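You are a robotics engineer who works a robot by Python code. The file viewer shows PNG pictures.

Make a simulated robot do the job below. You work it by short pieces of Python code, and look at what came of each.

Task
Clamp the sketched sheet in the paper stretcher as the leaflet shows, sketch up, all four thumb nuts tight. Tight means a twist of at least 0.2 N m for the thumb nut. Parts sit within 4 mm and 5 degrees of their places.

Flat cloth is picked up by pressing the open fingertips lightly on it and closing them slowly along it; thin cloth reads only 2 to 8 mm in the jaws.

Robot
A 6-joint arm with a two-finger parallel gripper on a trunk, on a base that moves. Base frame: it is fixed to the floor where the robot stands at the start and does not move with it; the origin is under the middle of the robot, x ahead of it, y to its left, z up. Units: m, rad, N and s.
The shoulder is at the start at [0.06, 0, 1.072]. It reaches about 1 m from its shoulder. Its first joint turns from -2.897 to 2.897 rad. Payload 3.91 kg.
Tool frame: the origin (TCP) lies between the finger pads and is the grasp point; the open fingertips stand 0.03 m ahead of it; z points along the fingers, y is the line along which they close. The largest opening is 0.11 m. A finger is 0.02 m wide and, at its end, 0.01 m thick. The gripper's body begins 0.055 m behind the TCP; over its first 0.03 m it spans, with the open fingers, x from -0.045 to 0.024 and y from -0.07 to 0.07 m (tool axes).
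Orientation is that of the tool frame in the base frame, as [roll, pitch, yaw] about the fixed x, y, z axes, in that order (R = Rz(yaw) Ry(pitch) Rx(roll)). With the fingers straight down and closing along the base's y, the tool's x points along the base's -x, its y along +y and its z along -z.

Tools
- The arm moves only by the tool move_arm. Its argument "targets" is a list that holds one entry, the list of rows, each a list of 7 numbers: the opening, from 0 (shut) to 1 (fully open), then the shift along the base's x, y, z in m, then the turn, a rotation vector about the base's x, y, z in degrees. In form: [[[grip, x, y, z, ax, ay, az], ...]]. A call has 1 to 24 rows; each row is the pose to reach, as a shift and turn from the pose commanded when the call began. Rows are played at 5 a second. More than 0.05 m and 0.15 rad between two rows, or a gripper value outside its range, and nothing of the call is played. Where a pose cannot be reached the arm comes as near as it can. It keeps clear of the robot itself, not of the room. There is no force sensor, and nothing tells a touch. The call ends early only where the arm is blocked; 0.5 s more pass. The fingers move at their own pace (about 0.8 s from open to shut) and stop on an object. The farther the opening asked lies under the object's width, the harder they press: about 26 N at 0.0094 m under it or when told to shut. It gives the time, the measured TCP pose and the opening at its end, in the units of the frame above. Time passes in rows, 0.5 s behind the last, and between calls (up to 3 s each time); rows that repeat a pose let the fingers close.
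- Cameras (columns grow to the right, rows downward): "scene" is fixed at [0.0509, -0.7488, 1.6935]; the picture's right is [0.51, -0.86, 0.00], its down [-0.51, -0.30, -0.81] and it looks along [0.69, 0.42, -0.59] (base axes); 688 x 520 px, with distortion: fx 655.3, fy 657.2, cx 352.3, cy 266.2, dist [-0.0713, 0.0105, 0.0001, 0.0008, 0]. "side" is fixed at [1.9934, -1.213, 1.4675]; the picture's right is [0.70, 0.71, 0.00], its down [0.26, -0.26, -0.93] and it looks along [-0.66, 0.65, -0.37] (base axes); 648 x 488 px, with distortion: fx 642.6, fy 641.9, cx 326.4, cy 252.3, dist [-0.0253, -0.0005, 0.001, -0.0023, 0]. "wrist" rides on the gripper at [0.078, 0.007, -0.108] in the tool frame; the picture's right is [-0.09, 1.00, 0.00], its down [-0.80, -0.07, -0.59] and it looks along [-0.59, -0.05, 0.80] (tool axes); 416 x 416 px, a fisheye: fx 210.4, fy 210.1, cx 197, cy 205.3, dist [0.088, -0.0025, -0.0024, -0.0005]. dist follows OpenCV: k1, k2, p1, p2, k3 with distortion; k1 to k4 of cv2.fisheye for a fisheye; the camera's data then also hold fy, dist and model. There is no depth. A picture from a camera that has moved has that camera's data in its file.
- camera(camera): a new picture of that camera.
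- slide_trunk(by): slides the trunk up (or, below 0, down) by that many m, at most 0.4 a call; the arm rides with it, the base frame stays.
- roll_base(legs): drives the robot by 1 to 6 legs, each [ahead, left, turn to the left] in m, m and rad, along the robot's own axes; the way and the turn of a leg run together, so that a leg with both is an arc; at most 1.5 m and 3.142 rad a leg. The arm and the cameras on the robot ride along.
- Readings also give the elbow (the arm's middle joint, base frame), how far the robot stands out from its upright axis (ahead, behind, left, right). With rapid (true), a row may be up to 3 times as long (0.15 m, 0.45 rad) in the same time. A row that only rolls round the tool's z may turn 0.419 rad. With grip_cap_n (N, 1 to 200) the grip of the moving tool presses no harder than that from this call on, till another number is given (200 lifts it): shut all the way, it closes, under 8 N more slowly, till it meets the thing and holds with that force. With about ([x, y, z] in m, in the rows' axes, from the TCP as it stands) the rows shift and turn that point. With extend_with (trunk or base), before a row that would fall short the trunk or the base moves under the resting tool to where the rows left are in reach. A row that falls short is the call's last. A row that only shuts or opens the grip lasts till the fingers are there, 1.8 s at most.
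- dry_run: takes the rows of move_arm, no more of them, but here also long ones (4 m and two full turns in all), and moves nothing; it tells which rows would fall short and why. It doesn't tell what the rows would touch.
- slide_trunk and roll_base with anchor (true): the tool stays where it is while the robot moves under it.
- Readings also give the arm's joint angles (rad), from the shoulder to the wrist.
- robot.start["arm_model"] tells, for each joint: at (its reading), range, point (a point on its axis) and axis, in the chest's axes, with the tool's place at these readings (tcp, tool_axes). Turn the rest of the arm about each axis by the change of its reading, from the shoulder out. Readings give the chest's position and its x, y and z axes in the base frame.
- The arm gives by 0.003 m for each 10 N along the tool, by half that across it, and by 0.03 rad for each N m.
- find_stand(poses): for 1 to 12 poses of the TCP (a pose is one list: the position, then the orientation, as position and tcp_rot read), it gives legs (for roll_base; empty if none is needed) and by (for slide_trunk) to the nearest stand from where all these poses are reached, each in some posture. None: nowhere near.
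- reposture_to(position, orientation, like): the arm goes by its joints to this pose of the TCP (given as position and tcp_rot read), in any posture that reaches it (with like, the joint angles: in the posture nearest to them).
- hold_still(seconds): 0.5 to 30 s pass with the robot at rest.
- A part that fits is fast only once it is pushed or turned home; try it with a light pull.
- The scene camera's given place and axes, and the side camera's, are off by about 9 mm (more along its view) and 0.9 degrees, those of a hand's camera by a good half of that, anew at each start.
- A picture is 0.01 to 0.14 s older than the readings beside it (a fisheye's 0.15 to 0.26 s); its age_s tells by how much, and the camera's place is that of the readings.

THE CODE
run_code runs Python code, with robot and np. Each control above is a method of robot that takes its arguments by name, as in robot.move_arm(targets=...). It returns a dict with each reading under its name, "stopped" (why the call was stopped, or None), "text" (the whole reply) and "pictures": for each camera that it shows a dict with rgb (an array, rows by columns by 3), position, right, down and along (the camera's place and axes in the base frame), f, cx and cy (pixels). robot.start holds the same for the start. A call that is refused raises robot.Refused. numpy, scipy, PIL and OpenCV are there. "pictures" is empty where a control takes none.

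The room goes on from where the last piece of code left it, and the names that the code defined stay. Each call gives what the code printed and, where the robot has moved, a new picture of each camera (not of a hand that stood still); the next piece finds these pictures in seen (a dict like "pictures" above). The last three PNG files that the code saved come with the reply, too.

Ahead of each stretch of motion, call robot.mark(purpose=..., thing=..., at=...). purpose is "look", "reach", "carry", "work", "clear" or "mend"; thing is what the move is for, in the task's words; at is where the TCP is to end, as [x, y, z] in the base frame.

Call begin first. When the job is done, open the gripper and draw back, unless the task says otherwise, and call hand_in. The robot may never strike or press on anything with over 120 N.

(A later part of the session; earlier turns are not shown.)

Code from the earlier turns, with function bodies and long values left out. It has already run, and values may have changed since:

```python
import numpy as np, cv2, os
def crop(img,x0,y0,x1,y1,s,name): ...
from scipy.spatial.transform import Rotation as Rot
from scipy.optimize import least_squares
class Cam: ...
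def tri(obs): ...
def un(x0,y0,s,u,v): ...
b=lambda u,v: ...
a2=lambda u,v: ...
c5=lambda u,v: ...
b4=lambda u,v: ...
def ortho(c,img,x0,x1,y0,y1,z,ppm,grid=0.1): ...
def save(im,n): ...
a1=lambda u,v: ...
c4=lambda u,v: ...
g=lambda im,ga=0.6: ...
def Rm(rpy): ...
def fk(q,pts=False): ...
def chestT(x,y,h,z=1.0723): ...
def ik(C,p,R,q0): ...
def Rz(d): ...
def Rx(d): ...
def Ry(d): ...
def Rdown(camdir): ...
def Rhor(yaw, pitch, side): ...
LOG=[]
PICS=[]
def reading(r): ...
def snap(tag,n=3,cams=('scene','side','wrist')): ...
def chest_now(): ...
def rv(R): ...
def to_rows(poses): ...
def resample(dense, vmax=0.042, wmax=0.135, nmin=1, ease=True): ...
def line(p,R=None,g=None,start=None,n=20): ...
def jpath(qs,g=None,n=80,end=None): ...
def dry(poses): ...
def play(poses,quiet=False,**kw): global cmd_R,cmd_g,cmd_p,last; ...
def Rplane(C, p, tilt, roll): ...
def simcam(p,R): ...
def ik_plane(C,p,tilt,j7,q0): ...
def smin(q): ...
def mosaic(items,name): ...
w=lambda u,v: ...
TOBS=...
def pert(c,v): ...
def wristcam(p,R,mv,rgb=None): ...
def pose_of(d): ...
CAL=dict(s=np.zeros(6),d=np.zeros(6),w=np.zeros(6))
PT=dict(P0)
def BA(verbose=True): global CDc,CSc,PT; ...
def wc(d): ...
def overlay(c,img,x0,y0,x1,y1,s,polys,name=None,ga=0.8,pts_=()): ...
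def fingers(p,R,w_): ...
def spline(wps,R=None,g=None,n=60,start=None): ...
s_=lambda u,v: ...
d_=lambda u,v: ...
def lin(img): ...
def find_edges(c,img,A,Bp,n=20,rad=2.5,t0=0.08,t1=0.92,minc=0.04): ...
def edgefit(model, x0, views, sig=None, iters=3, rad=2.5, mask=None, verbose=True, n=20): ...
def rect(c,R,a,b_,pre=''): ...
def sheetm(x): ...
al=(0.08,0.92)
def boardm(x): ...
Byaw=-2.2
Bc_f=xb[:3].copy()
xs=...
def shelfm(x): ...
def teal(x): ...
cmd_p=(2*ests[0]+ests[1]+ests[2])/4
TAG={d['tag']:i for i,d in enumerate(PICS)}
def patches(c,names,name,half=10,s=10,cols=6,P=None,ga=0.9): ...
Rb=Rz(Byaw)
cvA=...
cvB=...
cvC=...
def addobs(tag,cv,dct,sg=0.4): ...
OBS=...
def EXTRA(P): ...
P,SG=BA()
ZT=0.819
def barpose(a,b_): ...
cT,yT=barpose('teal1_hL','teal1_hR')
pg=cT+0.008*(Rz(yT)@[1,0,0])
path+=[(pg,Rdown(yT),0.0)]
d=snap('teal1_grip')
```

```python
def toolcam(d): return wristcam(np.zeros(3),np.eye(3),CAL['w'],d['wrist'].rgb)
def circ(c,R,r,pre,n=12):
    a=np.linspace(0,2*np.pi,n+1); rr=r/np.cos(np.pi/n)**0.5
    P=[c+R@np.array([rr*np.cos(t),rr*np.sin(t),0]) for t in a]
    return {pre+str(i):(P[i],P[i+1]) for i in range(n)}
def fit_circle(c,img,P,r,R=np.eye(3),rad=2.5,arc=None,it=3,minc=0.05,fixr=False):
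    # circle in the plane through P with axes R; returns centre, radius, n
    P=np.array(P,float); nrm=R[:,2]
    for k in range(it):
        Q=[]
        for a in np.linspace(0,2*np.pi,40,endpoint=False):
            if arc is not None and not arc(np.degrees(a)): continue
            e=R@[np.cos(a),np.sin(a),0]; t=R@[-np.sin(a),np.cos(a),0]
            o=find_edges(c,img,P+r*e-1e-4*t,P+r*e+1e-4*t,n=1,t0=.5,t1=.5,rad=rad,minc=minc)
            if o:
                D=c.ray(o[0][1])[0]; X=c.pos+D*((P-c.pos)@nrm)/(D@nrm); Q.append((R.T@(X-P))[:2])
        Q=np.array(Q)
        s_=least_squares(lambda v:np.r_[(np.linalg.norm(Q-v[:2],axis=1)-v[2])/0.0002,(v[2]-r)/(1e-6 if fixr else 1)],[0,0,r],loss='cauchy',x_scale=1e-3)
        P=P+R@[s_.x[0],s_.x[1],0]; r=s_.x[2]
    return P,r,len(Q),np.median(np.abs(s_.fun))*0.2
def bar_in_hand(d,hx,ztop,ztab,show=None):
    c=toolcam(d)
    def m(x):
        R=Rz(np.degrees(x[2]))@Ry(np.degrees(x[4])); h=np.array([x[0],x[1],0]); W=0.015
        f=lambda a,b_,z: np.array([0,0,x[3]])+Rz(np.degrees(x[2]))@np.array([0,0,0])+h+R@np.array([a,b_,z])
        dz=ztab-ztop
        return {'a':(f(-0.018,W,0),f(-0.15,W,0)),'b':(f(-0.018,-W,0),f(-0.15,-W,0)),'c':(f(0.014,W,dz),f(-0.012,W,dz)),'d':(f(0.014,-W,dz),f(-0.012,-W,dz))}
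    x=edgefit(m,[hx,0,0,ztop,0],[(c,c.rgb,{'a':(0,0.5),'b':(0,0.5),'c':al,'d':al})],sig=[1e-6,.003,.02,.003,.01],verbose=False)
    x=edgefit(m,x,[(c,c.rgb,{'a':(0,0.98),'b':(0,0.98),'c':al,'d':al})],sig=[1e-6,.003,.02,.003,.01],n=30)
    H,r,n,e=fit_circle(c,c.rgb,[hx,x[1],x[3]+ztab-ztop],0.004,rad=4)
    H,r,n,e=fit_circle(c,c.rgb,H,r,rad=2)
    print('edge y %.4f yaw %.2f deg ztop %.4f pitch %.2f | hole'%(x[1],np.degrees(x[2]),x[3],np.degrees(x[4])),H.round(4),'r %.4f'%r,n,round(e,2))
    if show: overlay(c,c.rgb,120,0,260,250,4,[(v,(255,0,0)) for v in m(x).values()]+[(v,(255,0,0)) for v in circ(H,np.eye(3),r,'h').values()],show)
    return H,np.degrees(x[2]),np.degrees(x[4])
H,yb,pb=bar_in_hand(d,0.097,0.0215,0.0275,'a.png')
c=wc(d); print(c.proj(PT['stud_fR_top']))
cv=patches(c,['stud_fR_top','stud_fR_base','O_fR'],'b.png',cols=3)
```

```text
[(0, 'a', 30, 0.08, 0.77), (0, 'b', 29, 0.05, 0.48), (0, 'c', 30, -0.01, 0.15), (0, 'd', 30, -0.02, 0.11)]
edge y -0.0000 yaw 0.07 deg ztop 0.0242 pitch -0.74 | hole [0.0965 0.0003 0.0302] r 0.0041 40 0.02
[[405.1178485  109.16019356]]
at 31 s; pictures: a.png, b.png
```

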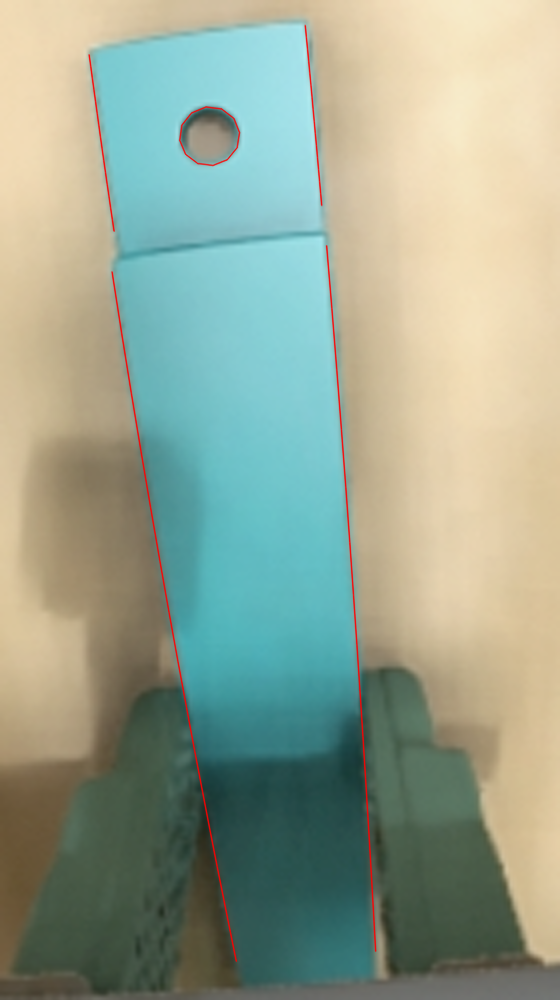

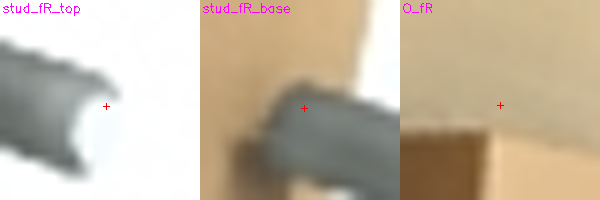

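```python
H[0]=0.0961; H[2]=0.0278
cF,yF=barpose('stud_fL_top','stud_fR_top'); print(cF,yF,np.linalg.norm(PT['stud_fL_top']-PT['stud_fR_top']))
Rh=Rdown(yF); ph=cF+(0.105-H[0])*(Rz(yF)@[1,0,0]); ph[2]=0.8685+0.004+0.0335
robot.mark(purpose='carry',thing='first teal bar',at=[ph[0],ph[1],0.879])
path=resample(spline([cmd_p+[0,-0.003,0.022],cmd_p+[-0.012,-0.04,0.058],ph+[0.006,0.02,0.008],ph],R=Rh),vmax=0.03)
play(path); d=snap('teal1_hover')
crop(g(d['wrist'].rgb,0.9),130,0,230,80,12,'a.png')
crop(g(d['scene'].rgb,0.9),145,285,285,415,8,'b.png')
crop(g(d['side'].rgb,0.9),240,190,330,260,12,'c.png')
```

```text
[ 0.67369852 -0.08253453  0.86835745] -2.2378769817856154 0.21070306997065238
t 33.9 cmd [ 0.6826 -0.0829  0.906 ] err mm [ 1.4 -2.3  1.1] rot mrad [ 1. -1. -4.] g 0.0 q [-0.471  0.894  0.     1.37  -0.002  0.88  -1.072] trunk [-0.487, 0.053] None ["joints allow a turn about the tool's z of: [4.014, -1.92]"]
at 34 s; pictures: scene, wrist, side, a.png, b.png, c.png
```

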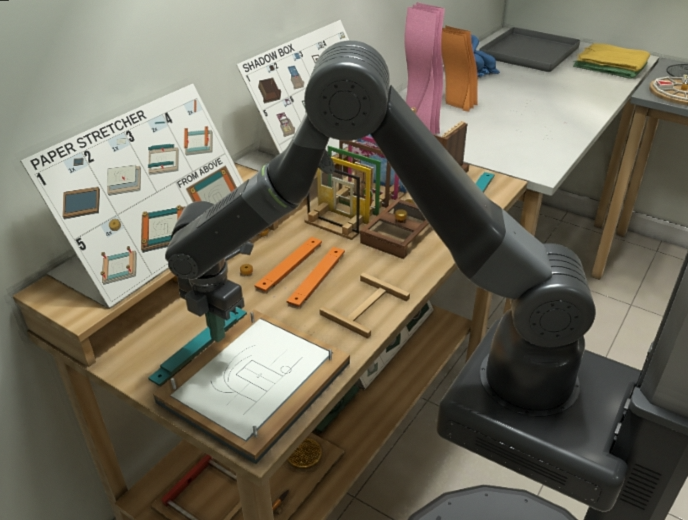

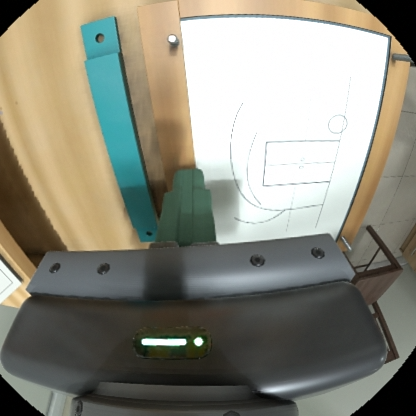

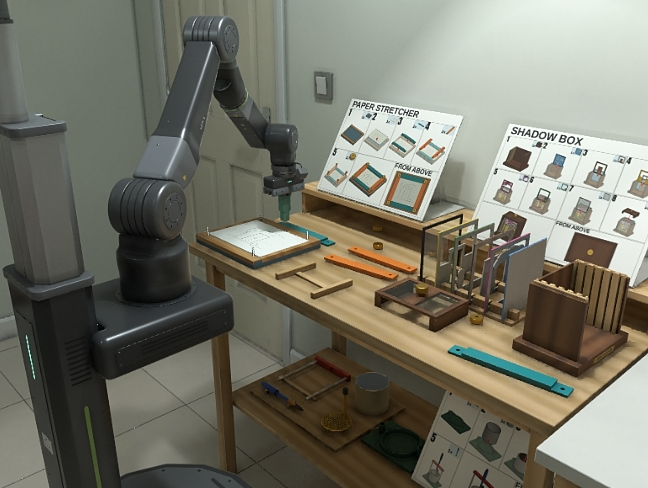

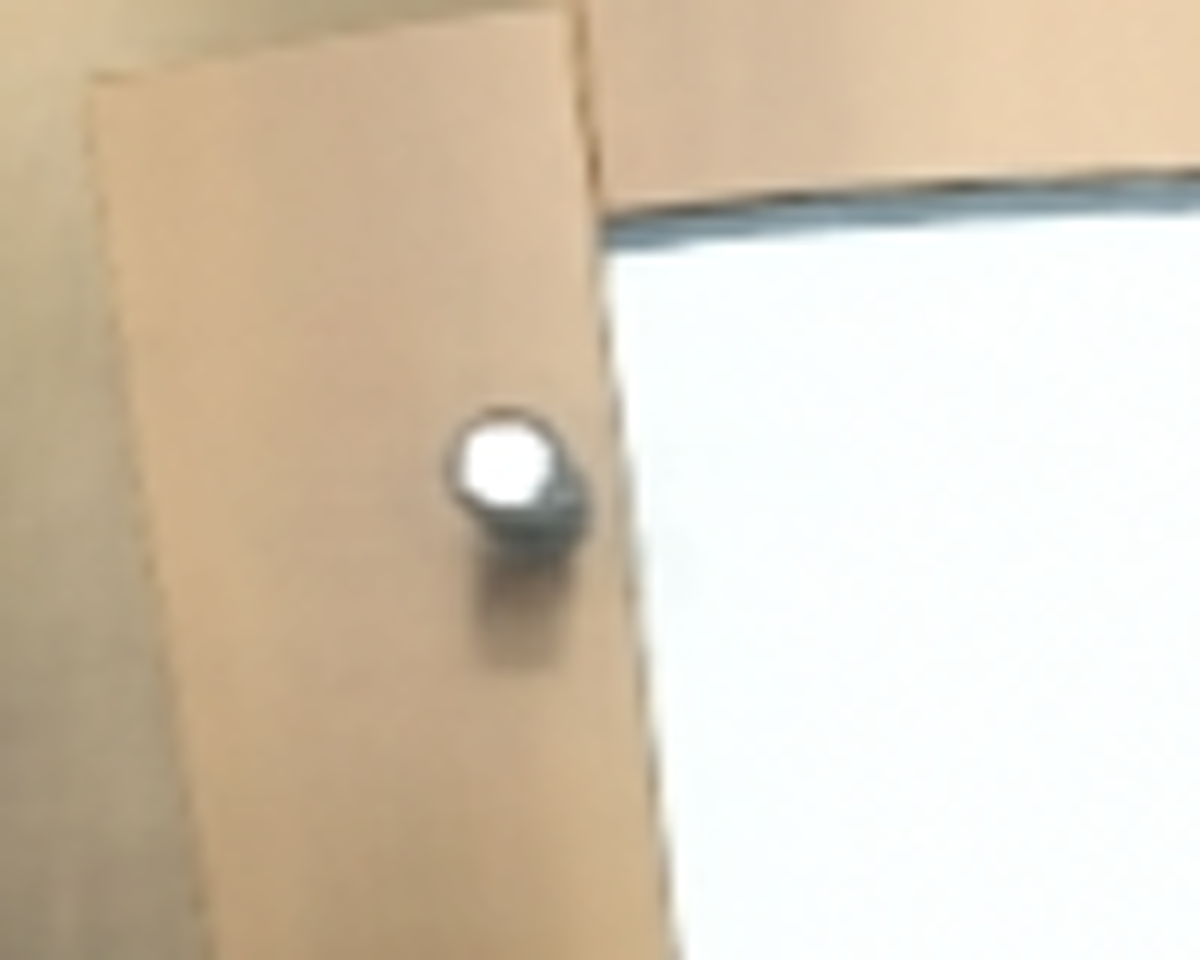

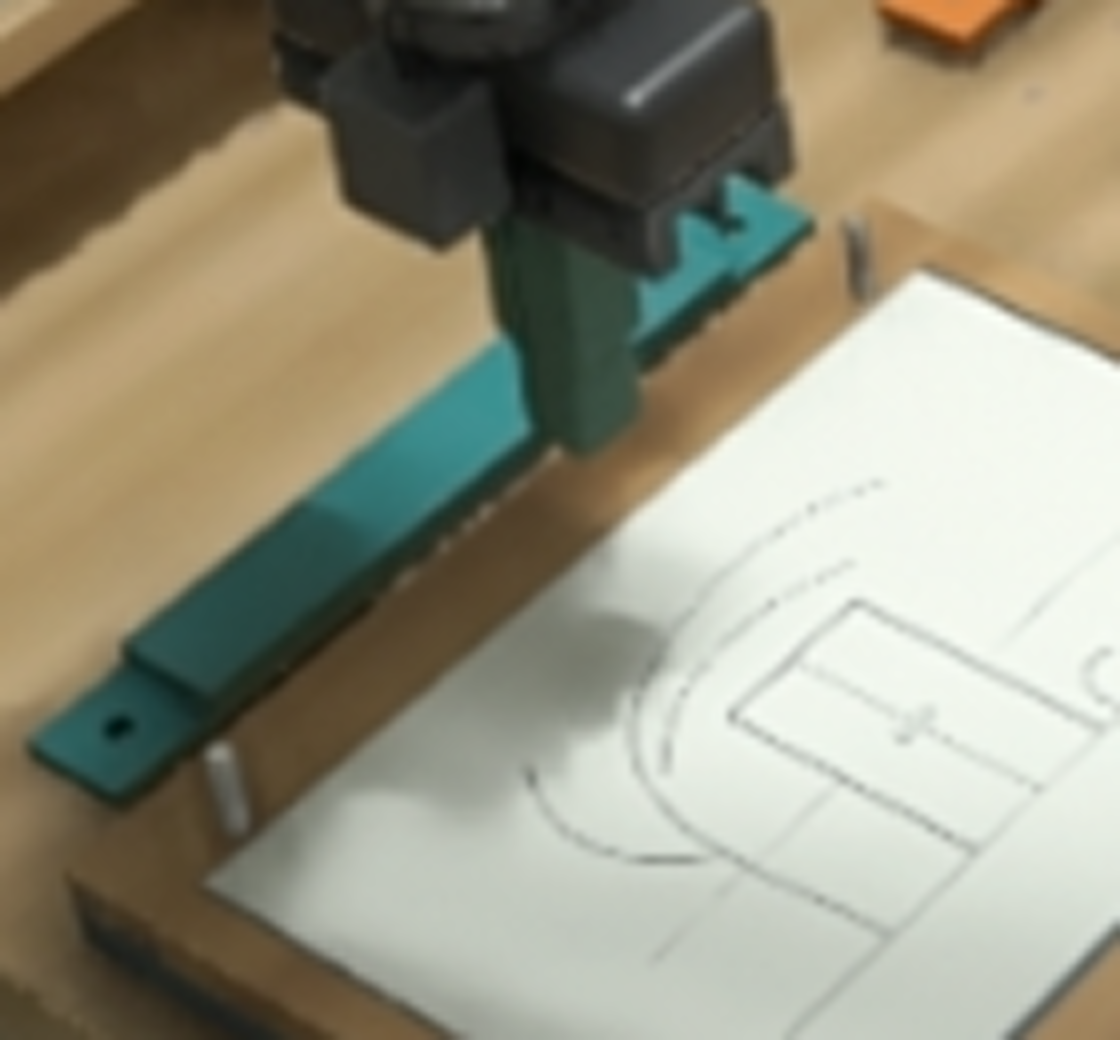

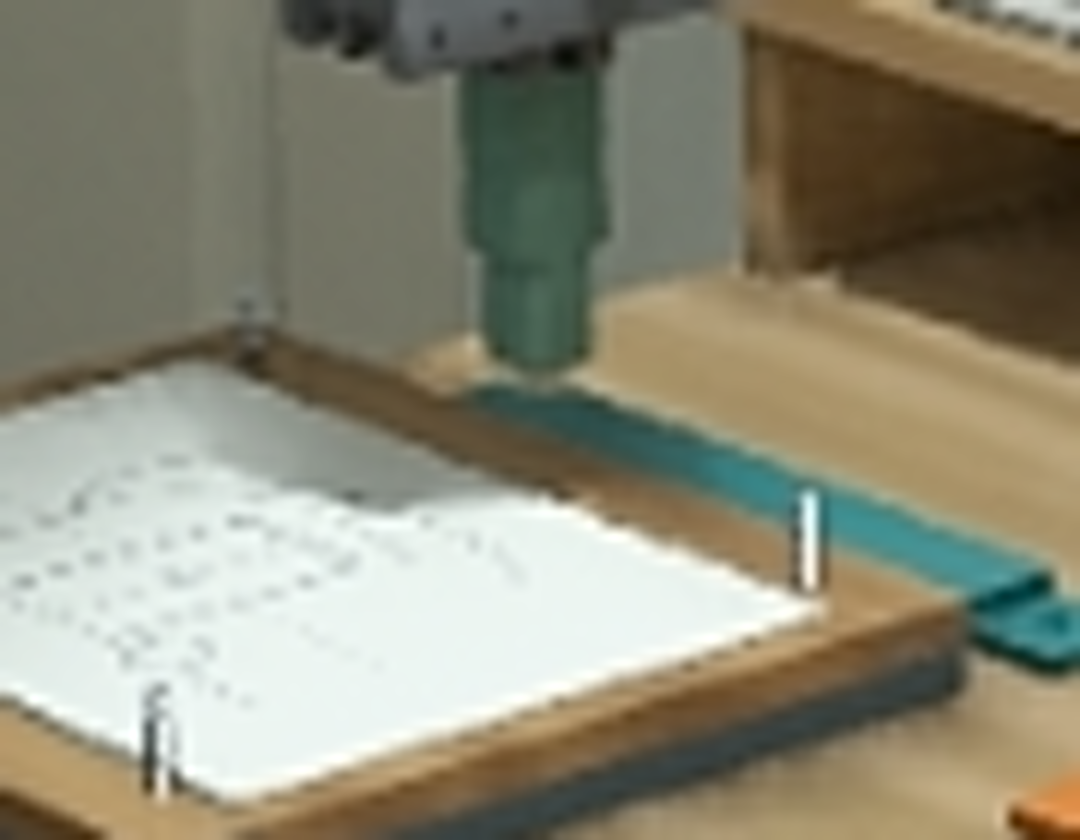

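```python
dg=PICS[-2]; p,R=pose_of(dg)
o1=overlay(CSc,dg['scene'].rgb,170,300,220,350,12,fingers(p,R,0.030),ga=0.6)
o2=overlay(CDc,dg['side'].rgb,300,200,350,250,12,fingers(p,R,0.030),ga=0.6)
save(np.hstack([o1,o2]),'a.png')
mosaic([(g(dg['scene'].rgb,0.6),170,300,50,50,12),(g(dg['side'].rgb,0.6),300,200,50,50,12)],'b.png')
c=wc(d)
for uv in [(100,38),(149,233)]: print(c.onz(uv,0.825).round(4))
print(CSc.onz([un(145,285,8,118,727),un(145,285,8,731,220)],0.825).round(4))
print('stud',c.onz(un(130,0,12,505,465),0.8684).round(4),PT['stud_fR_top'].round(4))
df=np.abs(d['scene'].rgb.astype(int)-PICS[TAG['V2']]['scene'].rgb).astype(np.uint8)
crop(g(df,0.5),100,200,420,470,3,'c.png')
print([ (l[2]['t'],l[2]['g']) for l in LOG])
```

```text
[[ 0.7975 -0.0267  0.825 ]]
[[ 0.5883 -0.0174  0.825 ]]
[[ 0.5884 -0.018   0.825 ]
 [ 0.8004 -0.0251  0.825 ]]
stud [[ 0.7777 -0.0865  0.8684]] [ 0.779  -0.0866  0.8684]
[(9.7, 0.11), (13.0, 0.0132), (15.2, 0.0002), (16.6, 0.0002), (19.0, 0.0002), (20.4, 0.0002), (24.0, 0.0204), (26.5, 0.0506), (31.4, 0.029), (33.9, 0.0)]
at 34 s; pictures: a.png, b.png, c.png
```

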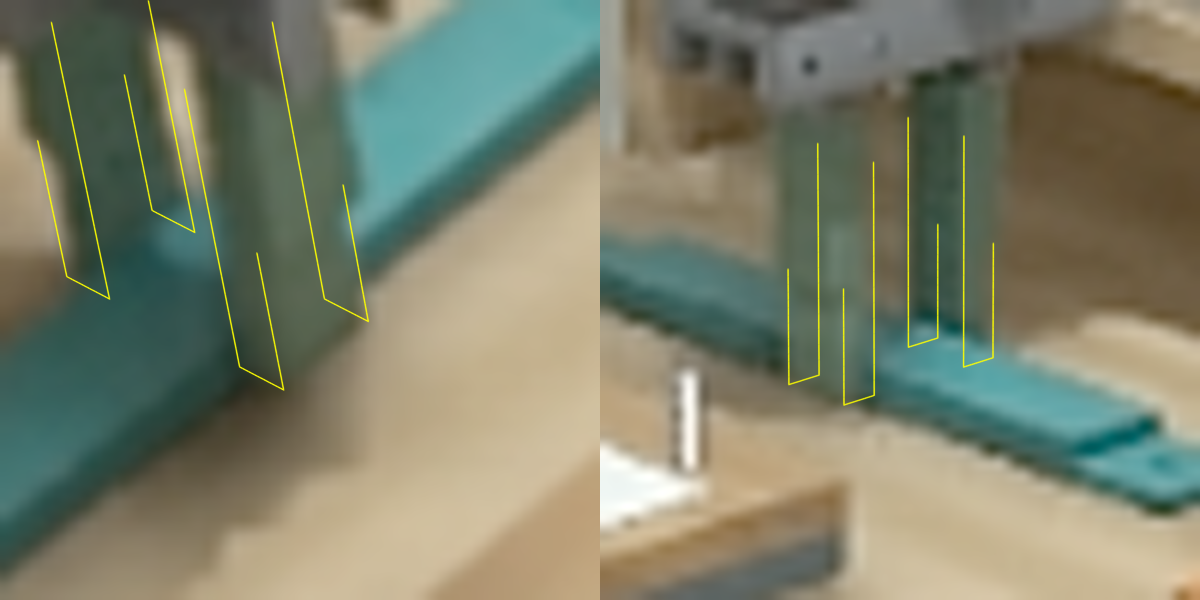

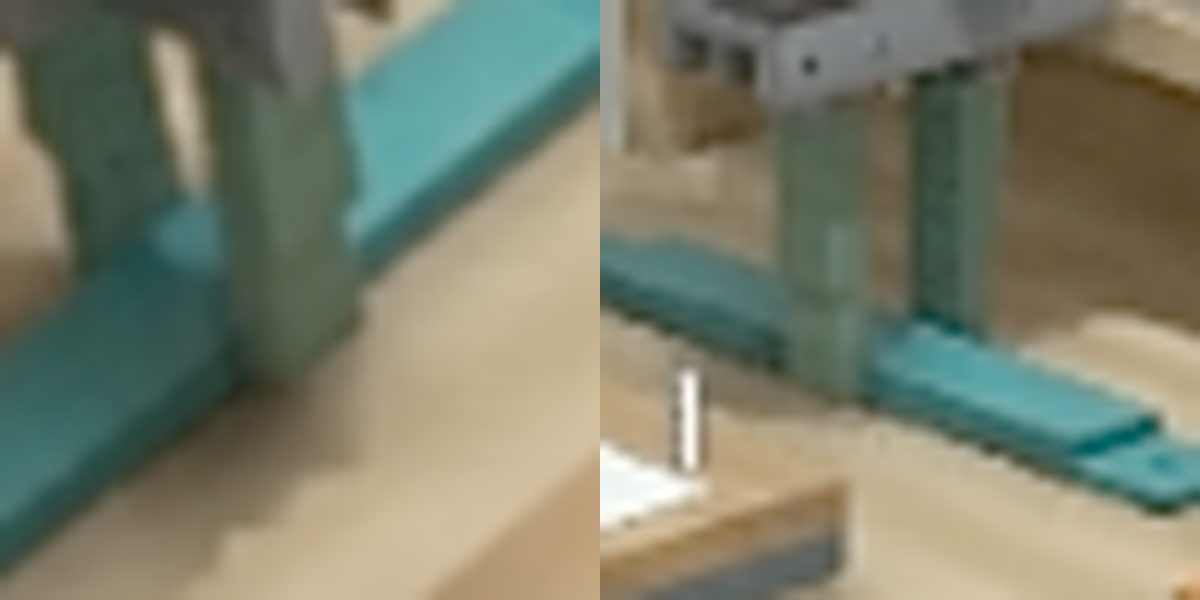

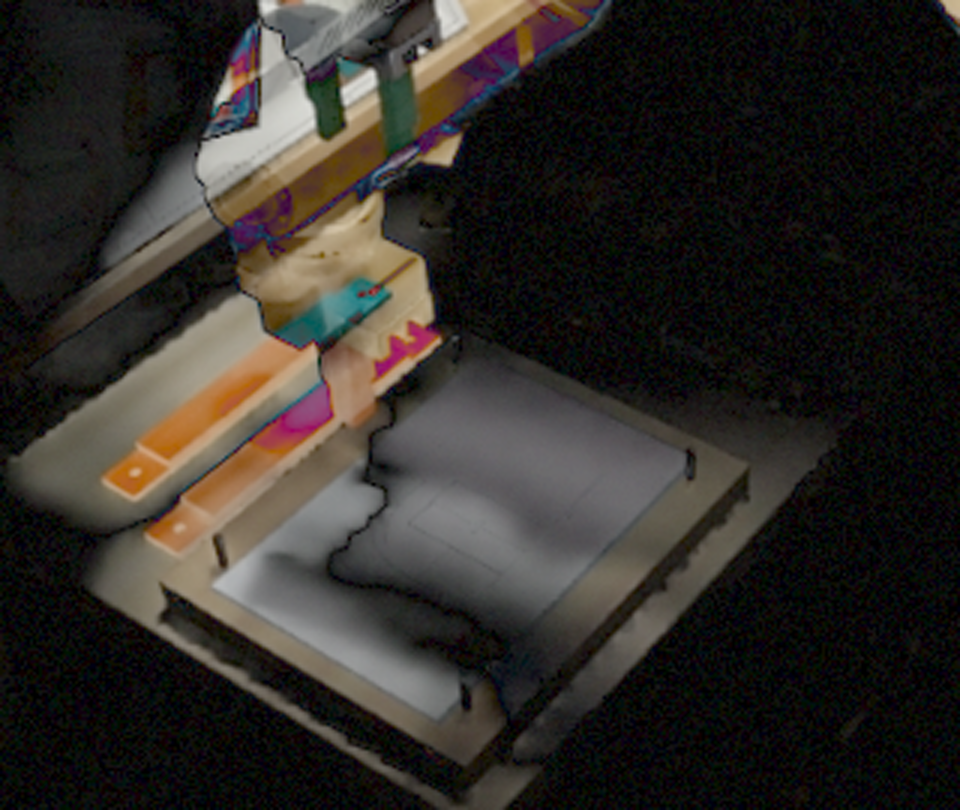

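```python
Hr,_,_,_=fit_circle(c,c.rgb,c.onz((100,38),0.8251)[0],0.004); Hl,_,_,_=fit_circle(c,c.rgb,c.onz((149,233),0.8251)[0],0.004,fixr=True); print(Hr,Hl)
cT=(Hr+Hl)/2+[0.0008,0.0005,0]; yT=-2.25
pg=cT.copy(); pg[2]=0.8488
robot.mark(purpose='mend',thing='first teal bar',at=pg.tolist())
gO=0.040/0.11
path=resample(spline([pg+[-0.002,-0.008,0.052],pg+[0,0,0.035]],R=Rdown(yT),g=gO),vmax=0.02,nmin=5)
path+=resample(line(pg,start=path[-1]),vmax=0.014)
path+=[(pg,Rdown(yT),0.0)]
play(path); d=snap('teal1_grip2')
H,yb,pb=bar_in_hand(d,0.105,0.019,0.025,'a.png')
play(resample(line(pg+[0,0,0.012]),nmin=2)); d=snap('teal1_lift2')
H,yb,pb=bar_in_hand(d,0.105,0.019,0.025,'b.png')
mosaic([(g(d['scene'].rgb,0.7),135,290,120,110,6),(g(d['side'].rgb,0.7),260,190,90,80,6)],'c.png')
```

```text
[ 0.79785012 -0.02628003  0.8251    ] [ 0.58859391 -0.01781693  0.8251    ]
t 36.7 cmd [ 0.694  -0.0215  0.8488] err mm [ 1.1 -2.2  1.1] rot mrad [ 1.  1. -2.] g 0.0286 q [-0.408  1.077  0.     1.171  0.     0.894 -1.136] trunk [-0.487, 0.053] None ["joints allow a turn about the tool's z of: [4.014, -1.745]"]
[(0, 'a', 25, -0.04, 0.29), (0, 'b', 28, 0.01, 0.21), (0, 'c', 23, 0.03, 0.14), (0, 'd', 29, -0.05, 0.13)]
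edge y -0.0003 yaw -0.06 deg ztop 0.0208 pitch -0.63 | hole [0.1034 0.     0.0268] r 0.0041 40 0.02
t 37.5 cmd [ 0.694  -0.0215  0.8608] err mm [ 0.1 -0.5  0.4] rot mrad [ 3.  1. -2.] g 0.0286 q [-0.41   1.056  0.     1.173 -0.002  0.911 -1.134] trunk [-0.487, 0.053] None ["joints allow a turn about the tool's z of: [4.014, -1.745]"]
[(0, 'a', 28, 0.01, 0.6), (0, 'b', 28, 0.0, 0.2), (0, 'c', 23, 0.02, 0.15), (0, 'd', 29, 0.02, 0.1)]
edge y -0.0003 yaw -0.06 deg ztop 0.0208 pitch -0.44 | hole [ 0.1035 -0.      0.0268] r 0.0040 40 0.03
at 38 s; pictures: scene, wrist, side, a.png, b.png, c.png
```

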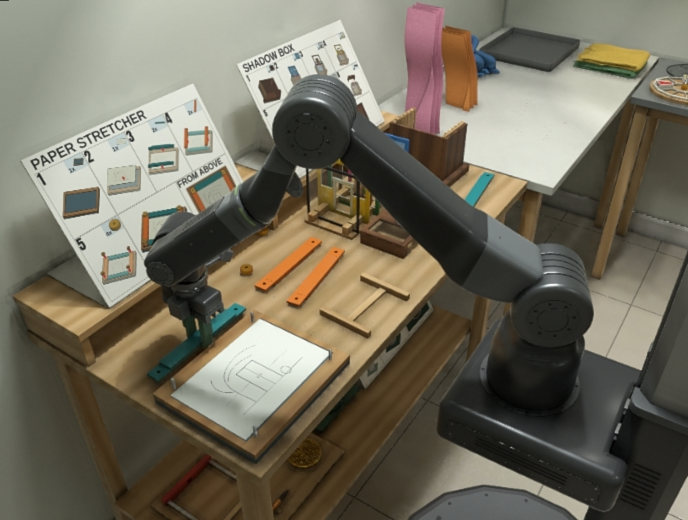

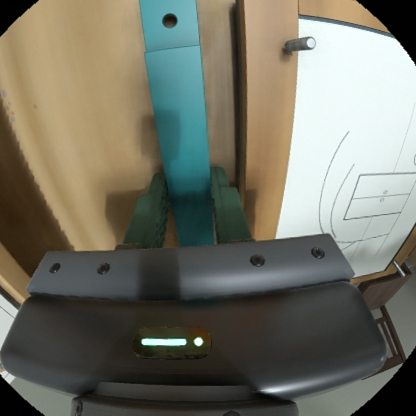

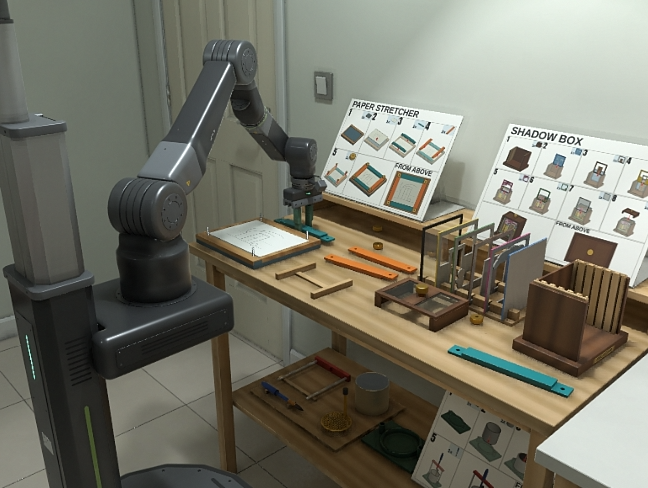

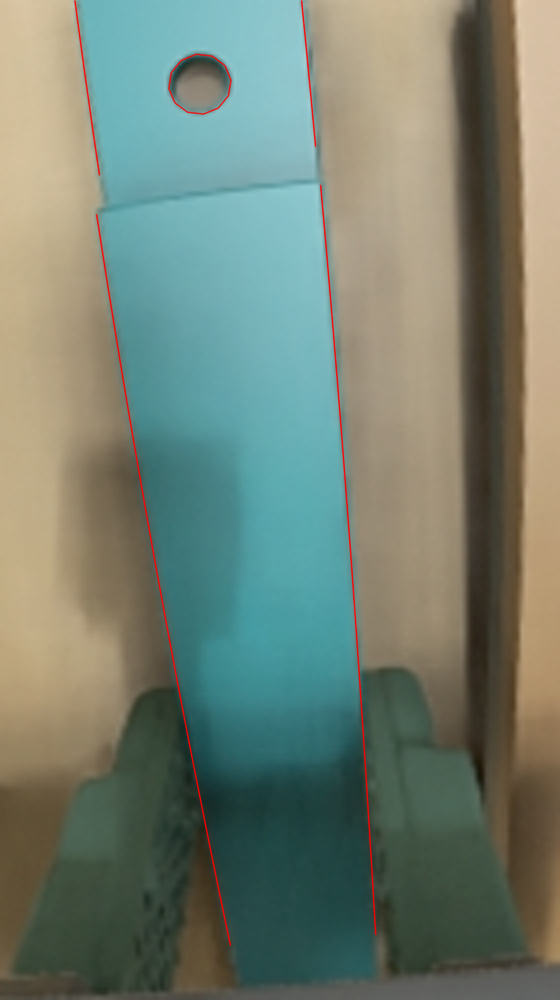

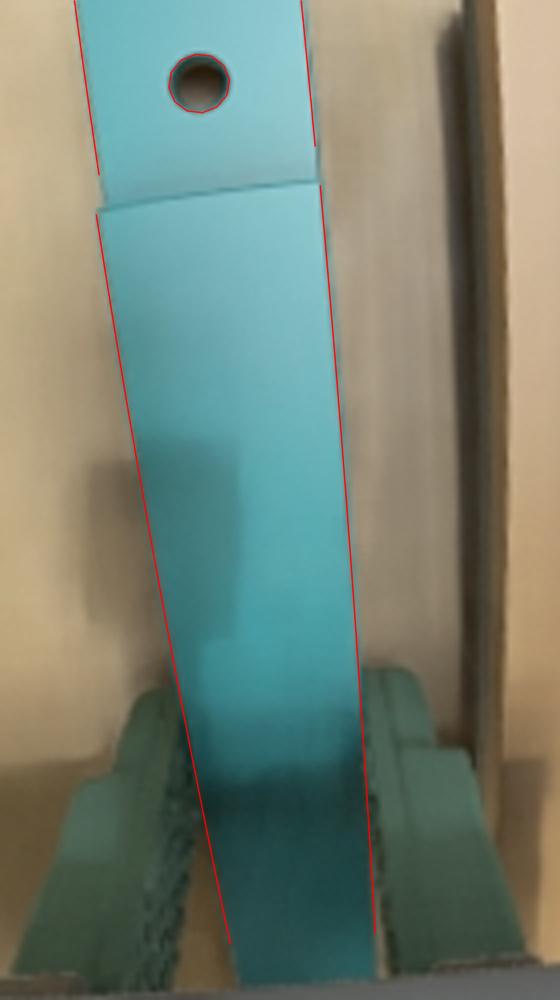

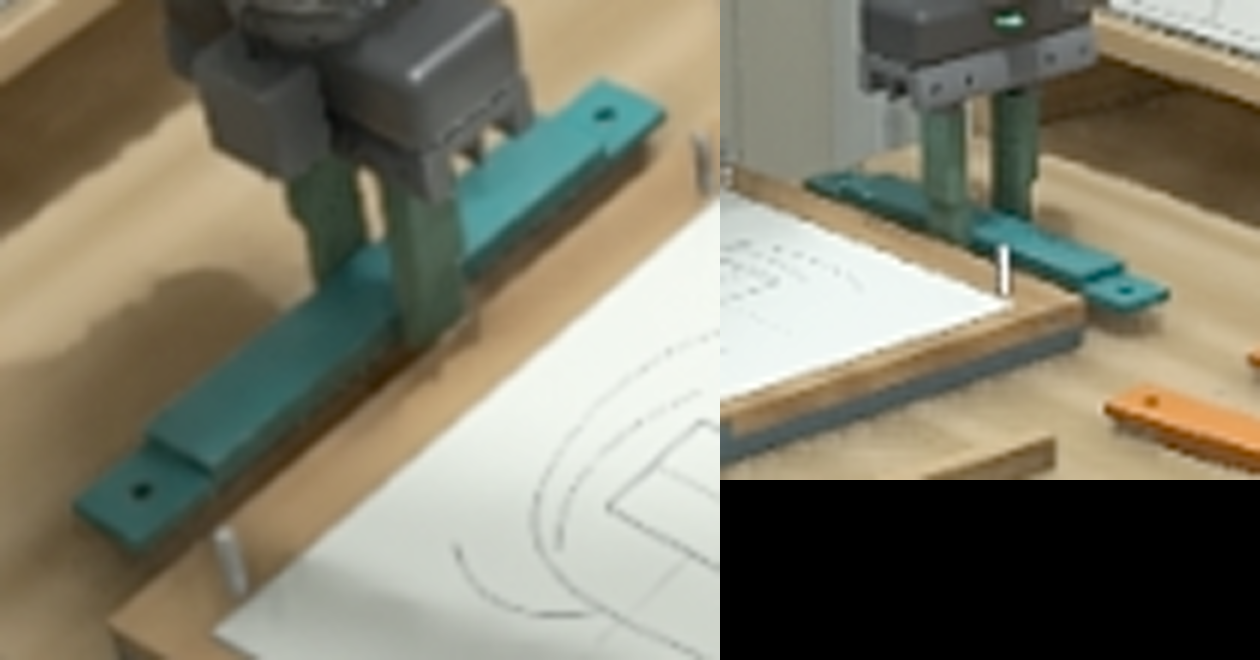

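```python
STUD={k:np.array(v) for k,v in dict(nL=(-0.105,-0.092),nR=(0.105,-0.092),fL=(-0.105,0.092),fR=(0.105,0.092)).items()}
ZB=0.8452; ZS=0.8684
BOARD=np.array([*np.mean([PT['stud_%s_top'%s] for s in STUD],0)[:2],np.radians(-2.24)]); print(BOARD)
def bpt(B,xy,z): return np.r_[B[:2]+(Rz(np.degrees(B[2]))[:2,:2]@np.array(xy)),z]
def cmdcam(d,dz=0.001,tilt=0.5):
    # hand camera placed by the commanded pose, so results come out in commanded coordinates
    p,R=d['cmd']; w_=rv(d['rd']['R']@R.T)*tilt; w_[2]=0
    return wristcam(p+[0,0,dz],Rot.from_rotvec(w_).as_matrix()@R,CAL['w'],d['wrist'].rgb)
def bmodel(x):
    R=Rz(np.degrees(x[2])); c=np.array([x[0],x[1],ZB+x[3]])
    return {**rect(c,R,0.272,0.232,'o'),**rect(c+R@[-0.0002,0.002,-0.0003],R,0.2405,0.1705,'s')}
gmask=lambda uv: uv[1]<236-0.06*(uv[0]-333) and np.hypot(uv[0]-205,uv[1]-207)<255 and not(135<uv[0]<260 and uv[1]>160)
dh=PICS[TAG['V2']+2]; print(dh['tag']); c=cmdcam(dh)
xB=edgefit(bmodel,[*BOARD,0],[(c,c.rgb,{'sf':(0.45,0.98),'sr':al,'sn':(0.1,0.9),'of':(0.3,0.95),'or':al})],mask=gmask,sig=[.005,.005,.02,.002],n=30)
print(xB.round(4),np.degrees(xB[2]),bpt(xB,STUD['fR'],ZS).round(4))
print(fit_circle(c,c.rgb,c.onz(un(130,0,12,505,465),ZS)[0],0.003,arc=lambda a:a<170 or a>320,rad=1.5))
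overlay(c,c.rgb,100,0,416,260,4,[(v,(255,0,0)) for v in bmodel(xB).values()],'a.png',pts_=[(bpt(xB,v,ZS),(0,0,255)) for v in STUD.values()]);
```

```text
[ 0.6700869  -0.17489604 -0.03909538]
teal1_hover
[(0, 'sf', 24, 0.19, 0.22), (0, 'sr', 30, -0.03, 0.1), (0, 'sn', 30, -0.09, 0.15), (0, 'of', 12, -1.03, 0.26), (0, 'or', 5, 0.9, 0.26)]
[ 6.688e-01 -1.742e-01 -3.710e-02  6.000e-04] -2.1265221271208365 [ 0.7771 -0.0861  0.8684]
(array([ 0.77756525, -0.08567778,  0.8684    ]), np.float64(0.001971539872674713), 23, np.float64(0.028948960378354305))
at 38 s; pictures: a.png
```

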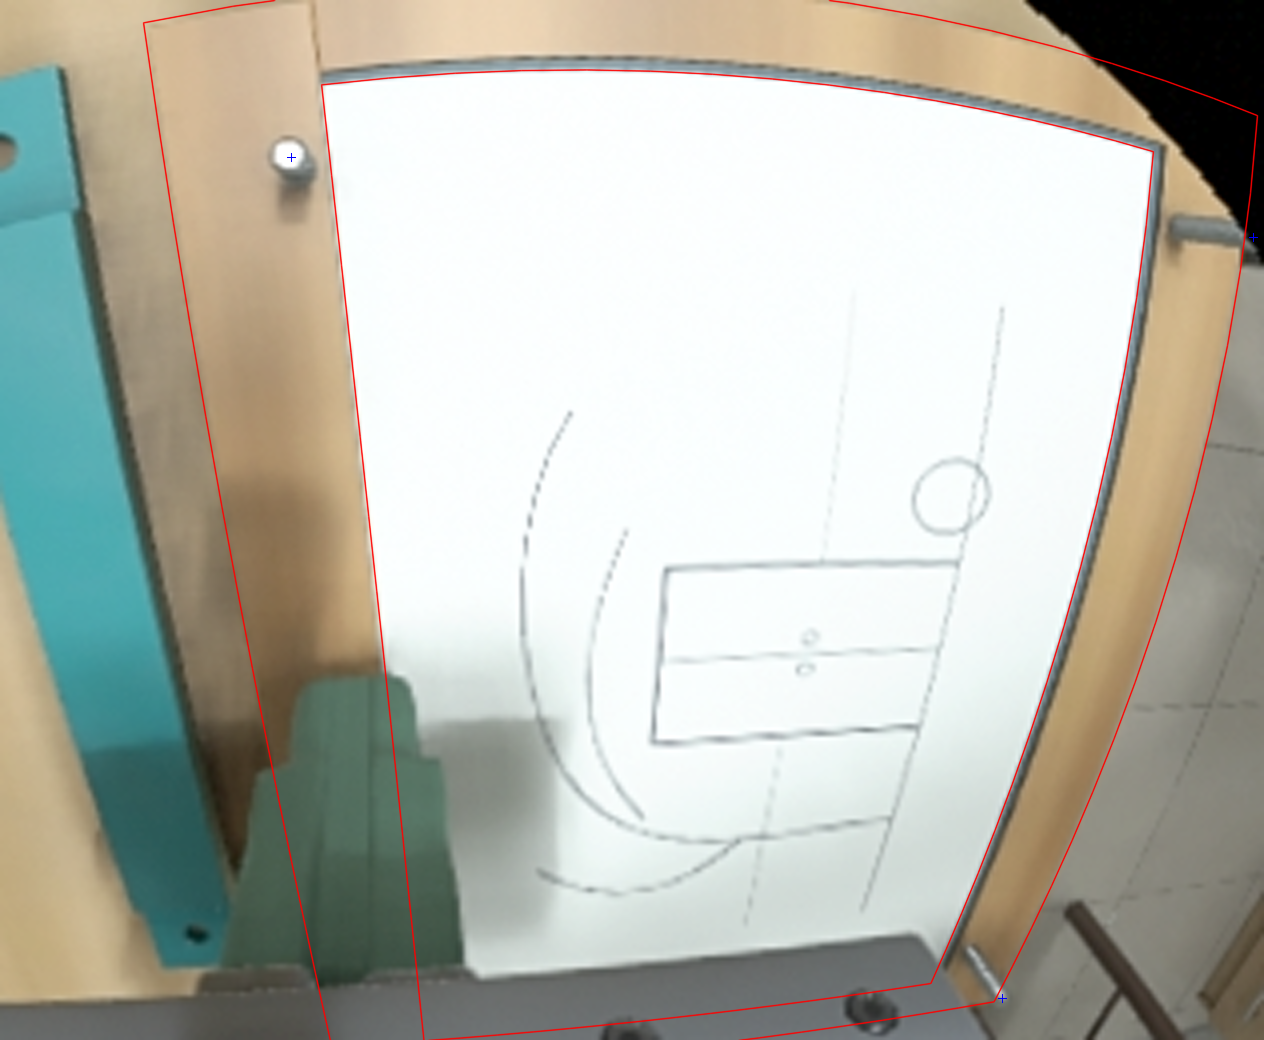

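```python
yh=-2.19; Rh=Rdown(yh); sfR=np.array([0.7775,-0.0858,ZS])
ph=sfR-Rh@np.array([0.1032,0,0]); ph[2]=0.9025
robot.mark(purpose='carry',thing='first teal bar',at=[ph[0],ph[1],0.875])
path=resample(spline([cmd_p+[0,-0.001,0.025],cmd_p+[-0.006,-0.02,0.047],ph+[0.002,0.012,0.005],ph],R=Rh),vmax=0.022)
play(path); d=snap('teal1_hover2')
H,yb,pb=bar_in_hand(d,0.105,0.019,0.025)
crop(g(d['wrist'].rgb,0.9),140,0,200,50,16,'a.png')
crop(g(d['scene'].rgb,0.8),145,285,285,415,8,'b.png')
crop(g(d['side'].rgb,0.8),240,190,330,260,12,'c.png')
```

```text
t 39.2 cmd [ 0.6744 -0.0819  0.9025] err mm [ 1.9 -0.9 -0.9] rot mrad [ 3.  1. -3.] g 0.0286 q [-0.483  0.906  0.     1.358 -0.002  0.876 -1.059] trunk [-0.487, 0.053] None ["joints allow a turn about the tool's z of: [4.014, -1.92]"]
[(0, 'a', 29, -0.03, 0.66), (0, 'b', 27, -0.05, 0.3), (0, 'c', 22, 0.01, 0.35), (0, 'd', 28, 0.06, 0.2)]
edge y 0.0001 yaw 0.02 deg ztop 0.0188 pitch -0.02 | hole [1.032e-01 1.000e-04 2.480e-02] r 0.0040 40 0.06
at 39 s; pictures: scene, wrist, side, a.png, b.png, c.png
```

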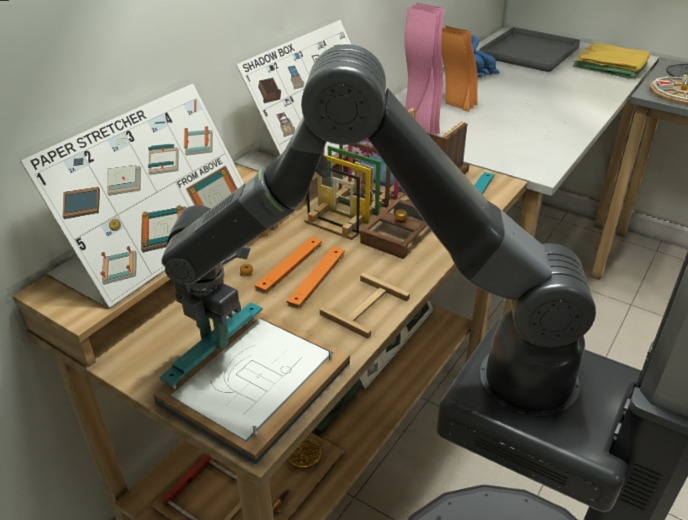

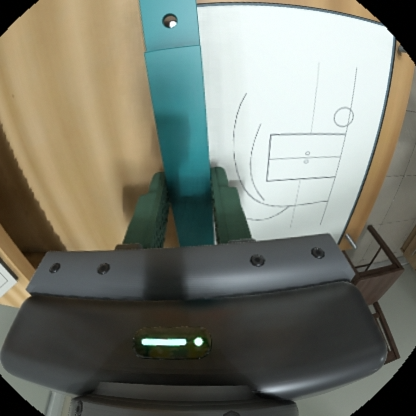

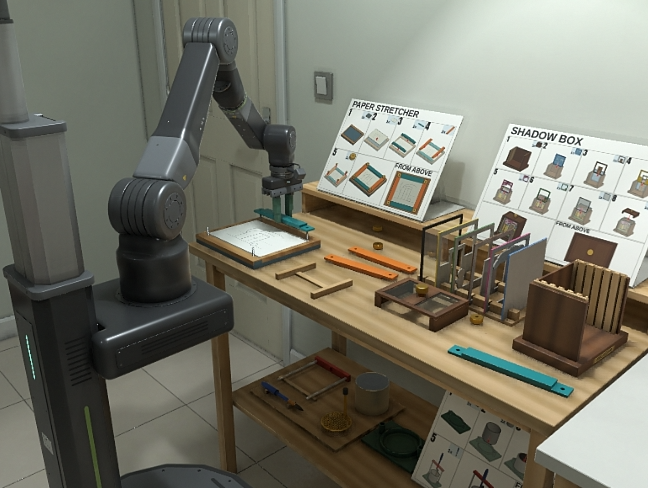

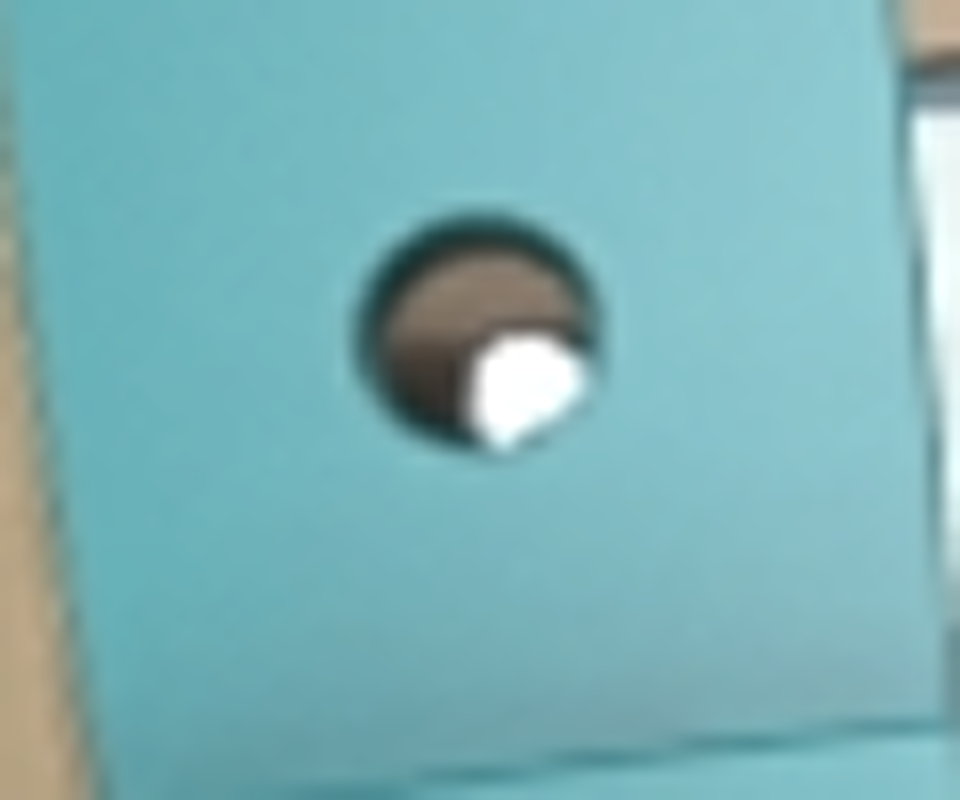

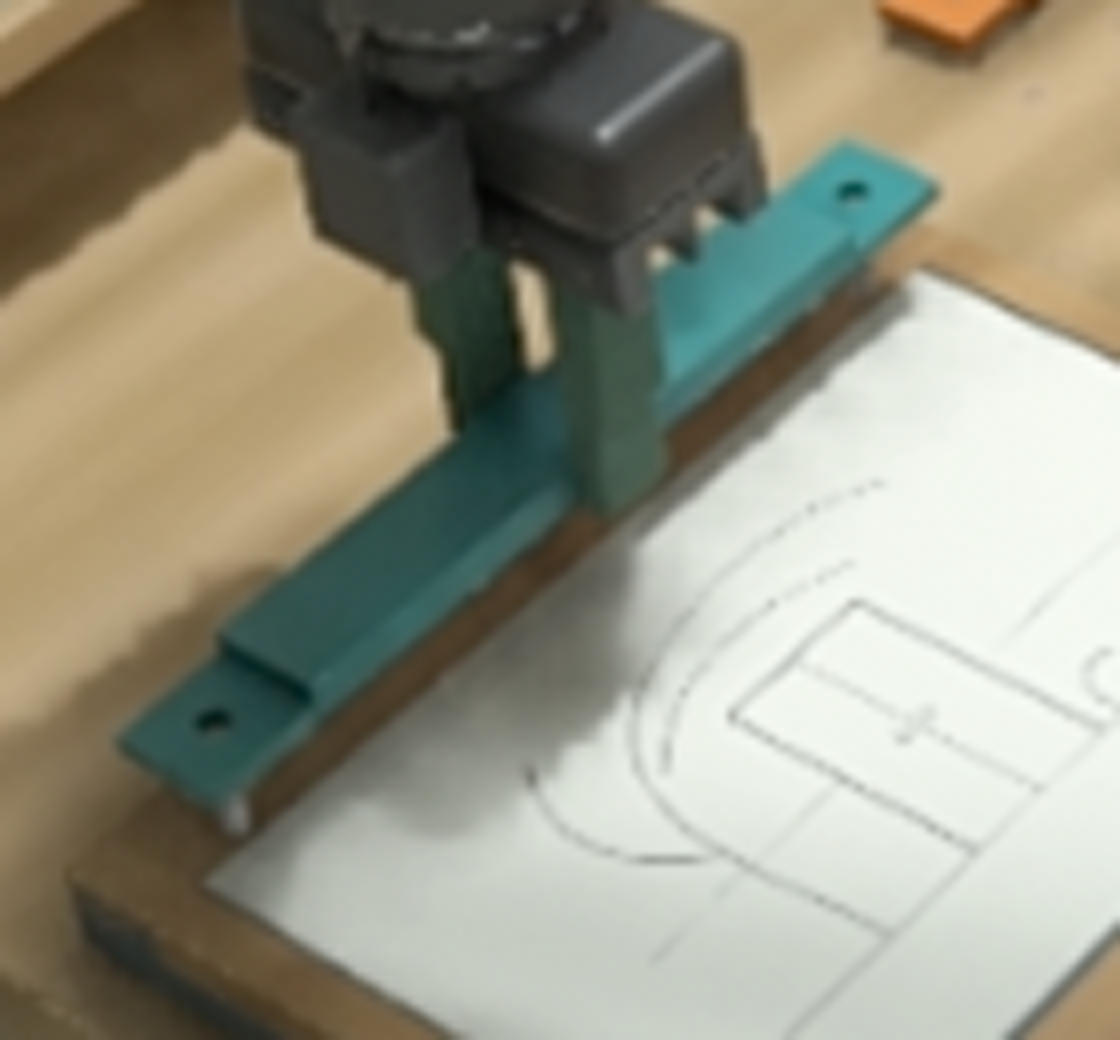

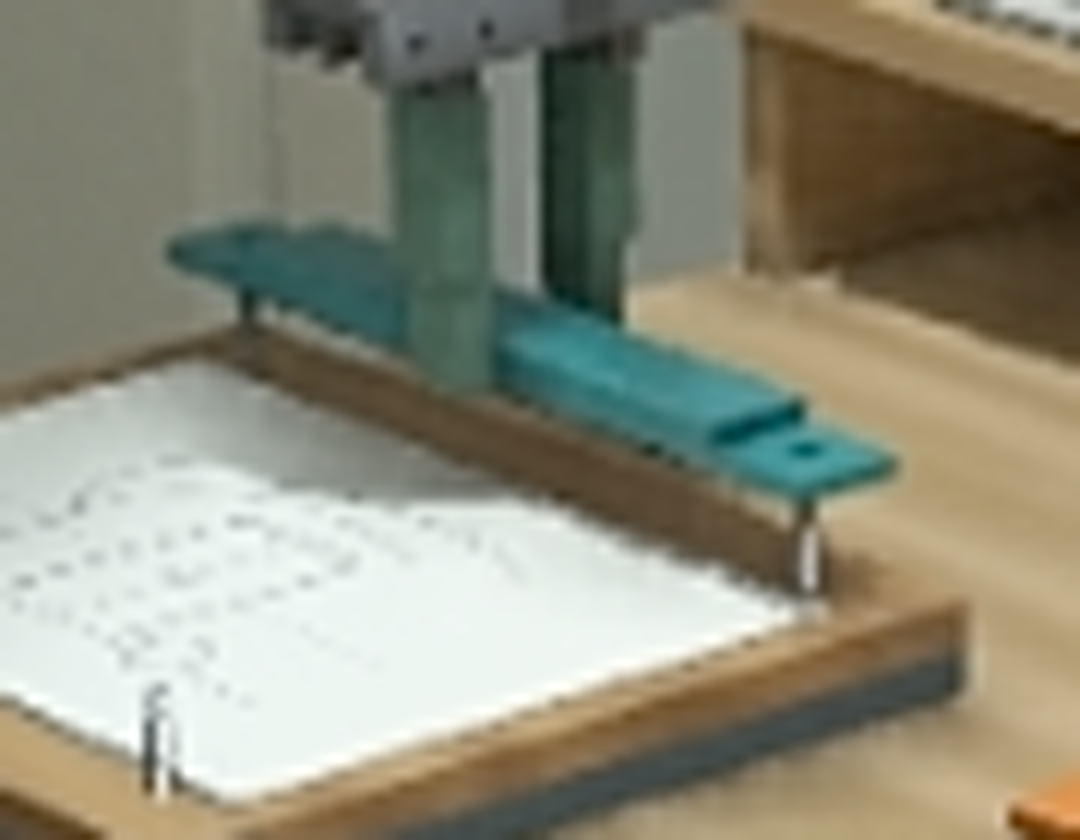

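```python
c=cmdcam(d)
sp=c.onz(un(140,0,16,527,390),ZS)[0]; hp=c.onz(un(140,0,16,478,334),ZS+0.0105)[0]
print('stud',sp.round(4),'hole',hp.round(4),'diff mm',((sp-hp)*1e3).round(1))
xB=edgefit(bmodel,[*BOARD,0],[(c,c.rgb,{'sr':(0.05,0.85),'sn':(0.1,0.9)})],mask=gmask,sig=[.005,.005,.02,.0005],n=30)
print(xB.round(4),np.degrees(xB[2]))
for nm,a,b_,st in (('R',un(145,285,8,851,190),un(240,190,12,803,449),'stud_fR_top'),('L',un(145,285,8,213,720),un(240,190,12,243,240),'stud_fL_top')):
    P,e=tri([(CSc,a),(CDc,b_)]); P2=CSc.onz(a,ZS+0.0105)[0]; print(nm,P.round(4),e,((PT[st]-P)*1e3).round(1),((PT[st]-P2)*1e3).round(1))
print(CSc.onz(un(145,285,8,219,748),ZS),CSc.onz(un(145,285,8,855,219),ZS),PT['stud_fL_top'],PT['stud_fR_top'])
```

```text
stud [ 0.7771 -0.0866  0.8684] hole [ 0.7772 -0.086   0.8789] diff mm [ -0.1  -0.7 -10.5]
[(0, 'sr', 20, -0.01, 0.11), (0, 'sn', 30, -0.01, 0.07)]
[ 0.6709 -0.1766 -0.0351  0.    ] -2.009473746380331
R [ 0.7783 -0.0873  0.8789] [array([0. , 0.1]), array([ 0., -0.])] [  0.6   0.7 -10.5] [  0.5   0.5 -10.5]
L [ 0.5681 -0.0791  0.8786] [array([0.1, 0.2]), array([ 0.1, -0.1])] [  0.3   0.7 -10.3] [  0.2   0.4 -10.5]
[[ 0.56931651 -0.07724315  0.8684    ]] [[ 0.77971681 -0.08621158  0.8684    ]] [ 0.56842733 -0.07842072  0.86836084] [ 0.7789697  -0.08664834  0.86835405]
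at 39 s; pictures: none, as the robot has not moved
```

```python
def hole_px(d):
    c=toolcam(d); return c.proj(fit_circle(c,c.rgb,H,0.004,rad=3,fixr=True)[0])[0]
h0=hole_px(d)
play(resample(line(cmd_p+[0,0,-0.010]),nmin=2)); d=snap('teal1_in',cams=('wrist',)); h1=hole_px(d); print(h0,h1)
crop(g(d['wrist'].rgb,0.9),140,0,200,50,10,'a.png')
if np.abs(h1-h0).max()<0.8:
    pz=cmd_p.copy(); pz[2]=0.8752
    play(resample(line(pz),nmin=3)); d=snap('teal1_down'); print(hole_px(d))
    crop(g(d['scene'].rgb,0.8),145,285,285,415,8,'b.png')
    crop(g(d['side'].rgb,0.8),240,190,330,260,12,'c.png')
```

```text
t 40.0 cmd [ 0.6744 -0.0819  0.8925] err mm [ 0.9 -1.7 -0.2] rot mrad [ 1. -1. -3.] g 0.0286 q [-0.485  0.922  0.     1.36  -0.002  0.859 -1.059] trunk [-0.487, 0.053] None ["joints allow a turn about the tool's z of: [4.014, -1.92]"]
[169.34086033  20.20338207] [169.33226055  20.2961018 ]
t 40.9 cmd [ 0.6744 -0.0819  0.8752] err mm [ 2.4 -1.2  1. ] rot mrad [ 1. -1. -3.] g 0.0286 q [-0.483  0.951  0.     1.361 -0.002  0.827 -1.061] trunk [-0.487, 0.053] None ["joints allow a turn about the tool's z of: [4.014, -1.92]"]
[169.25867884  20.25908463]
at 41 s; pictures: scene, wrist, side, a.png, b.png, c.png
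```

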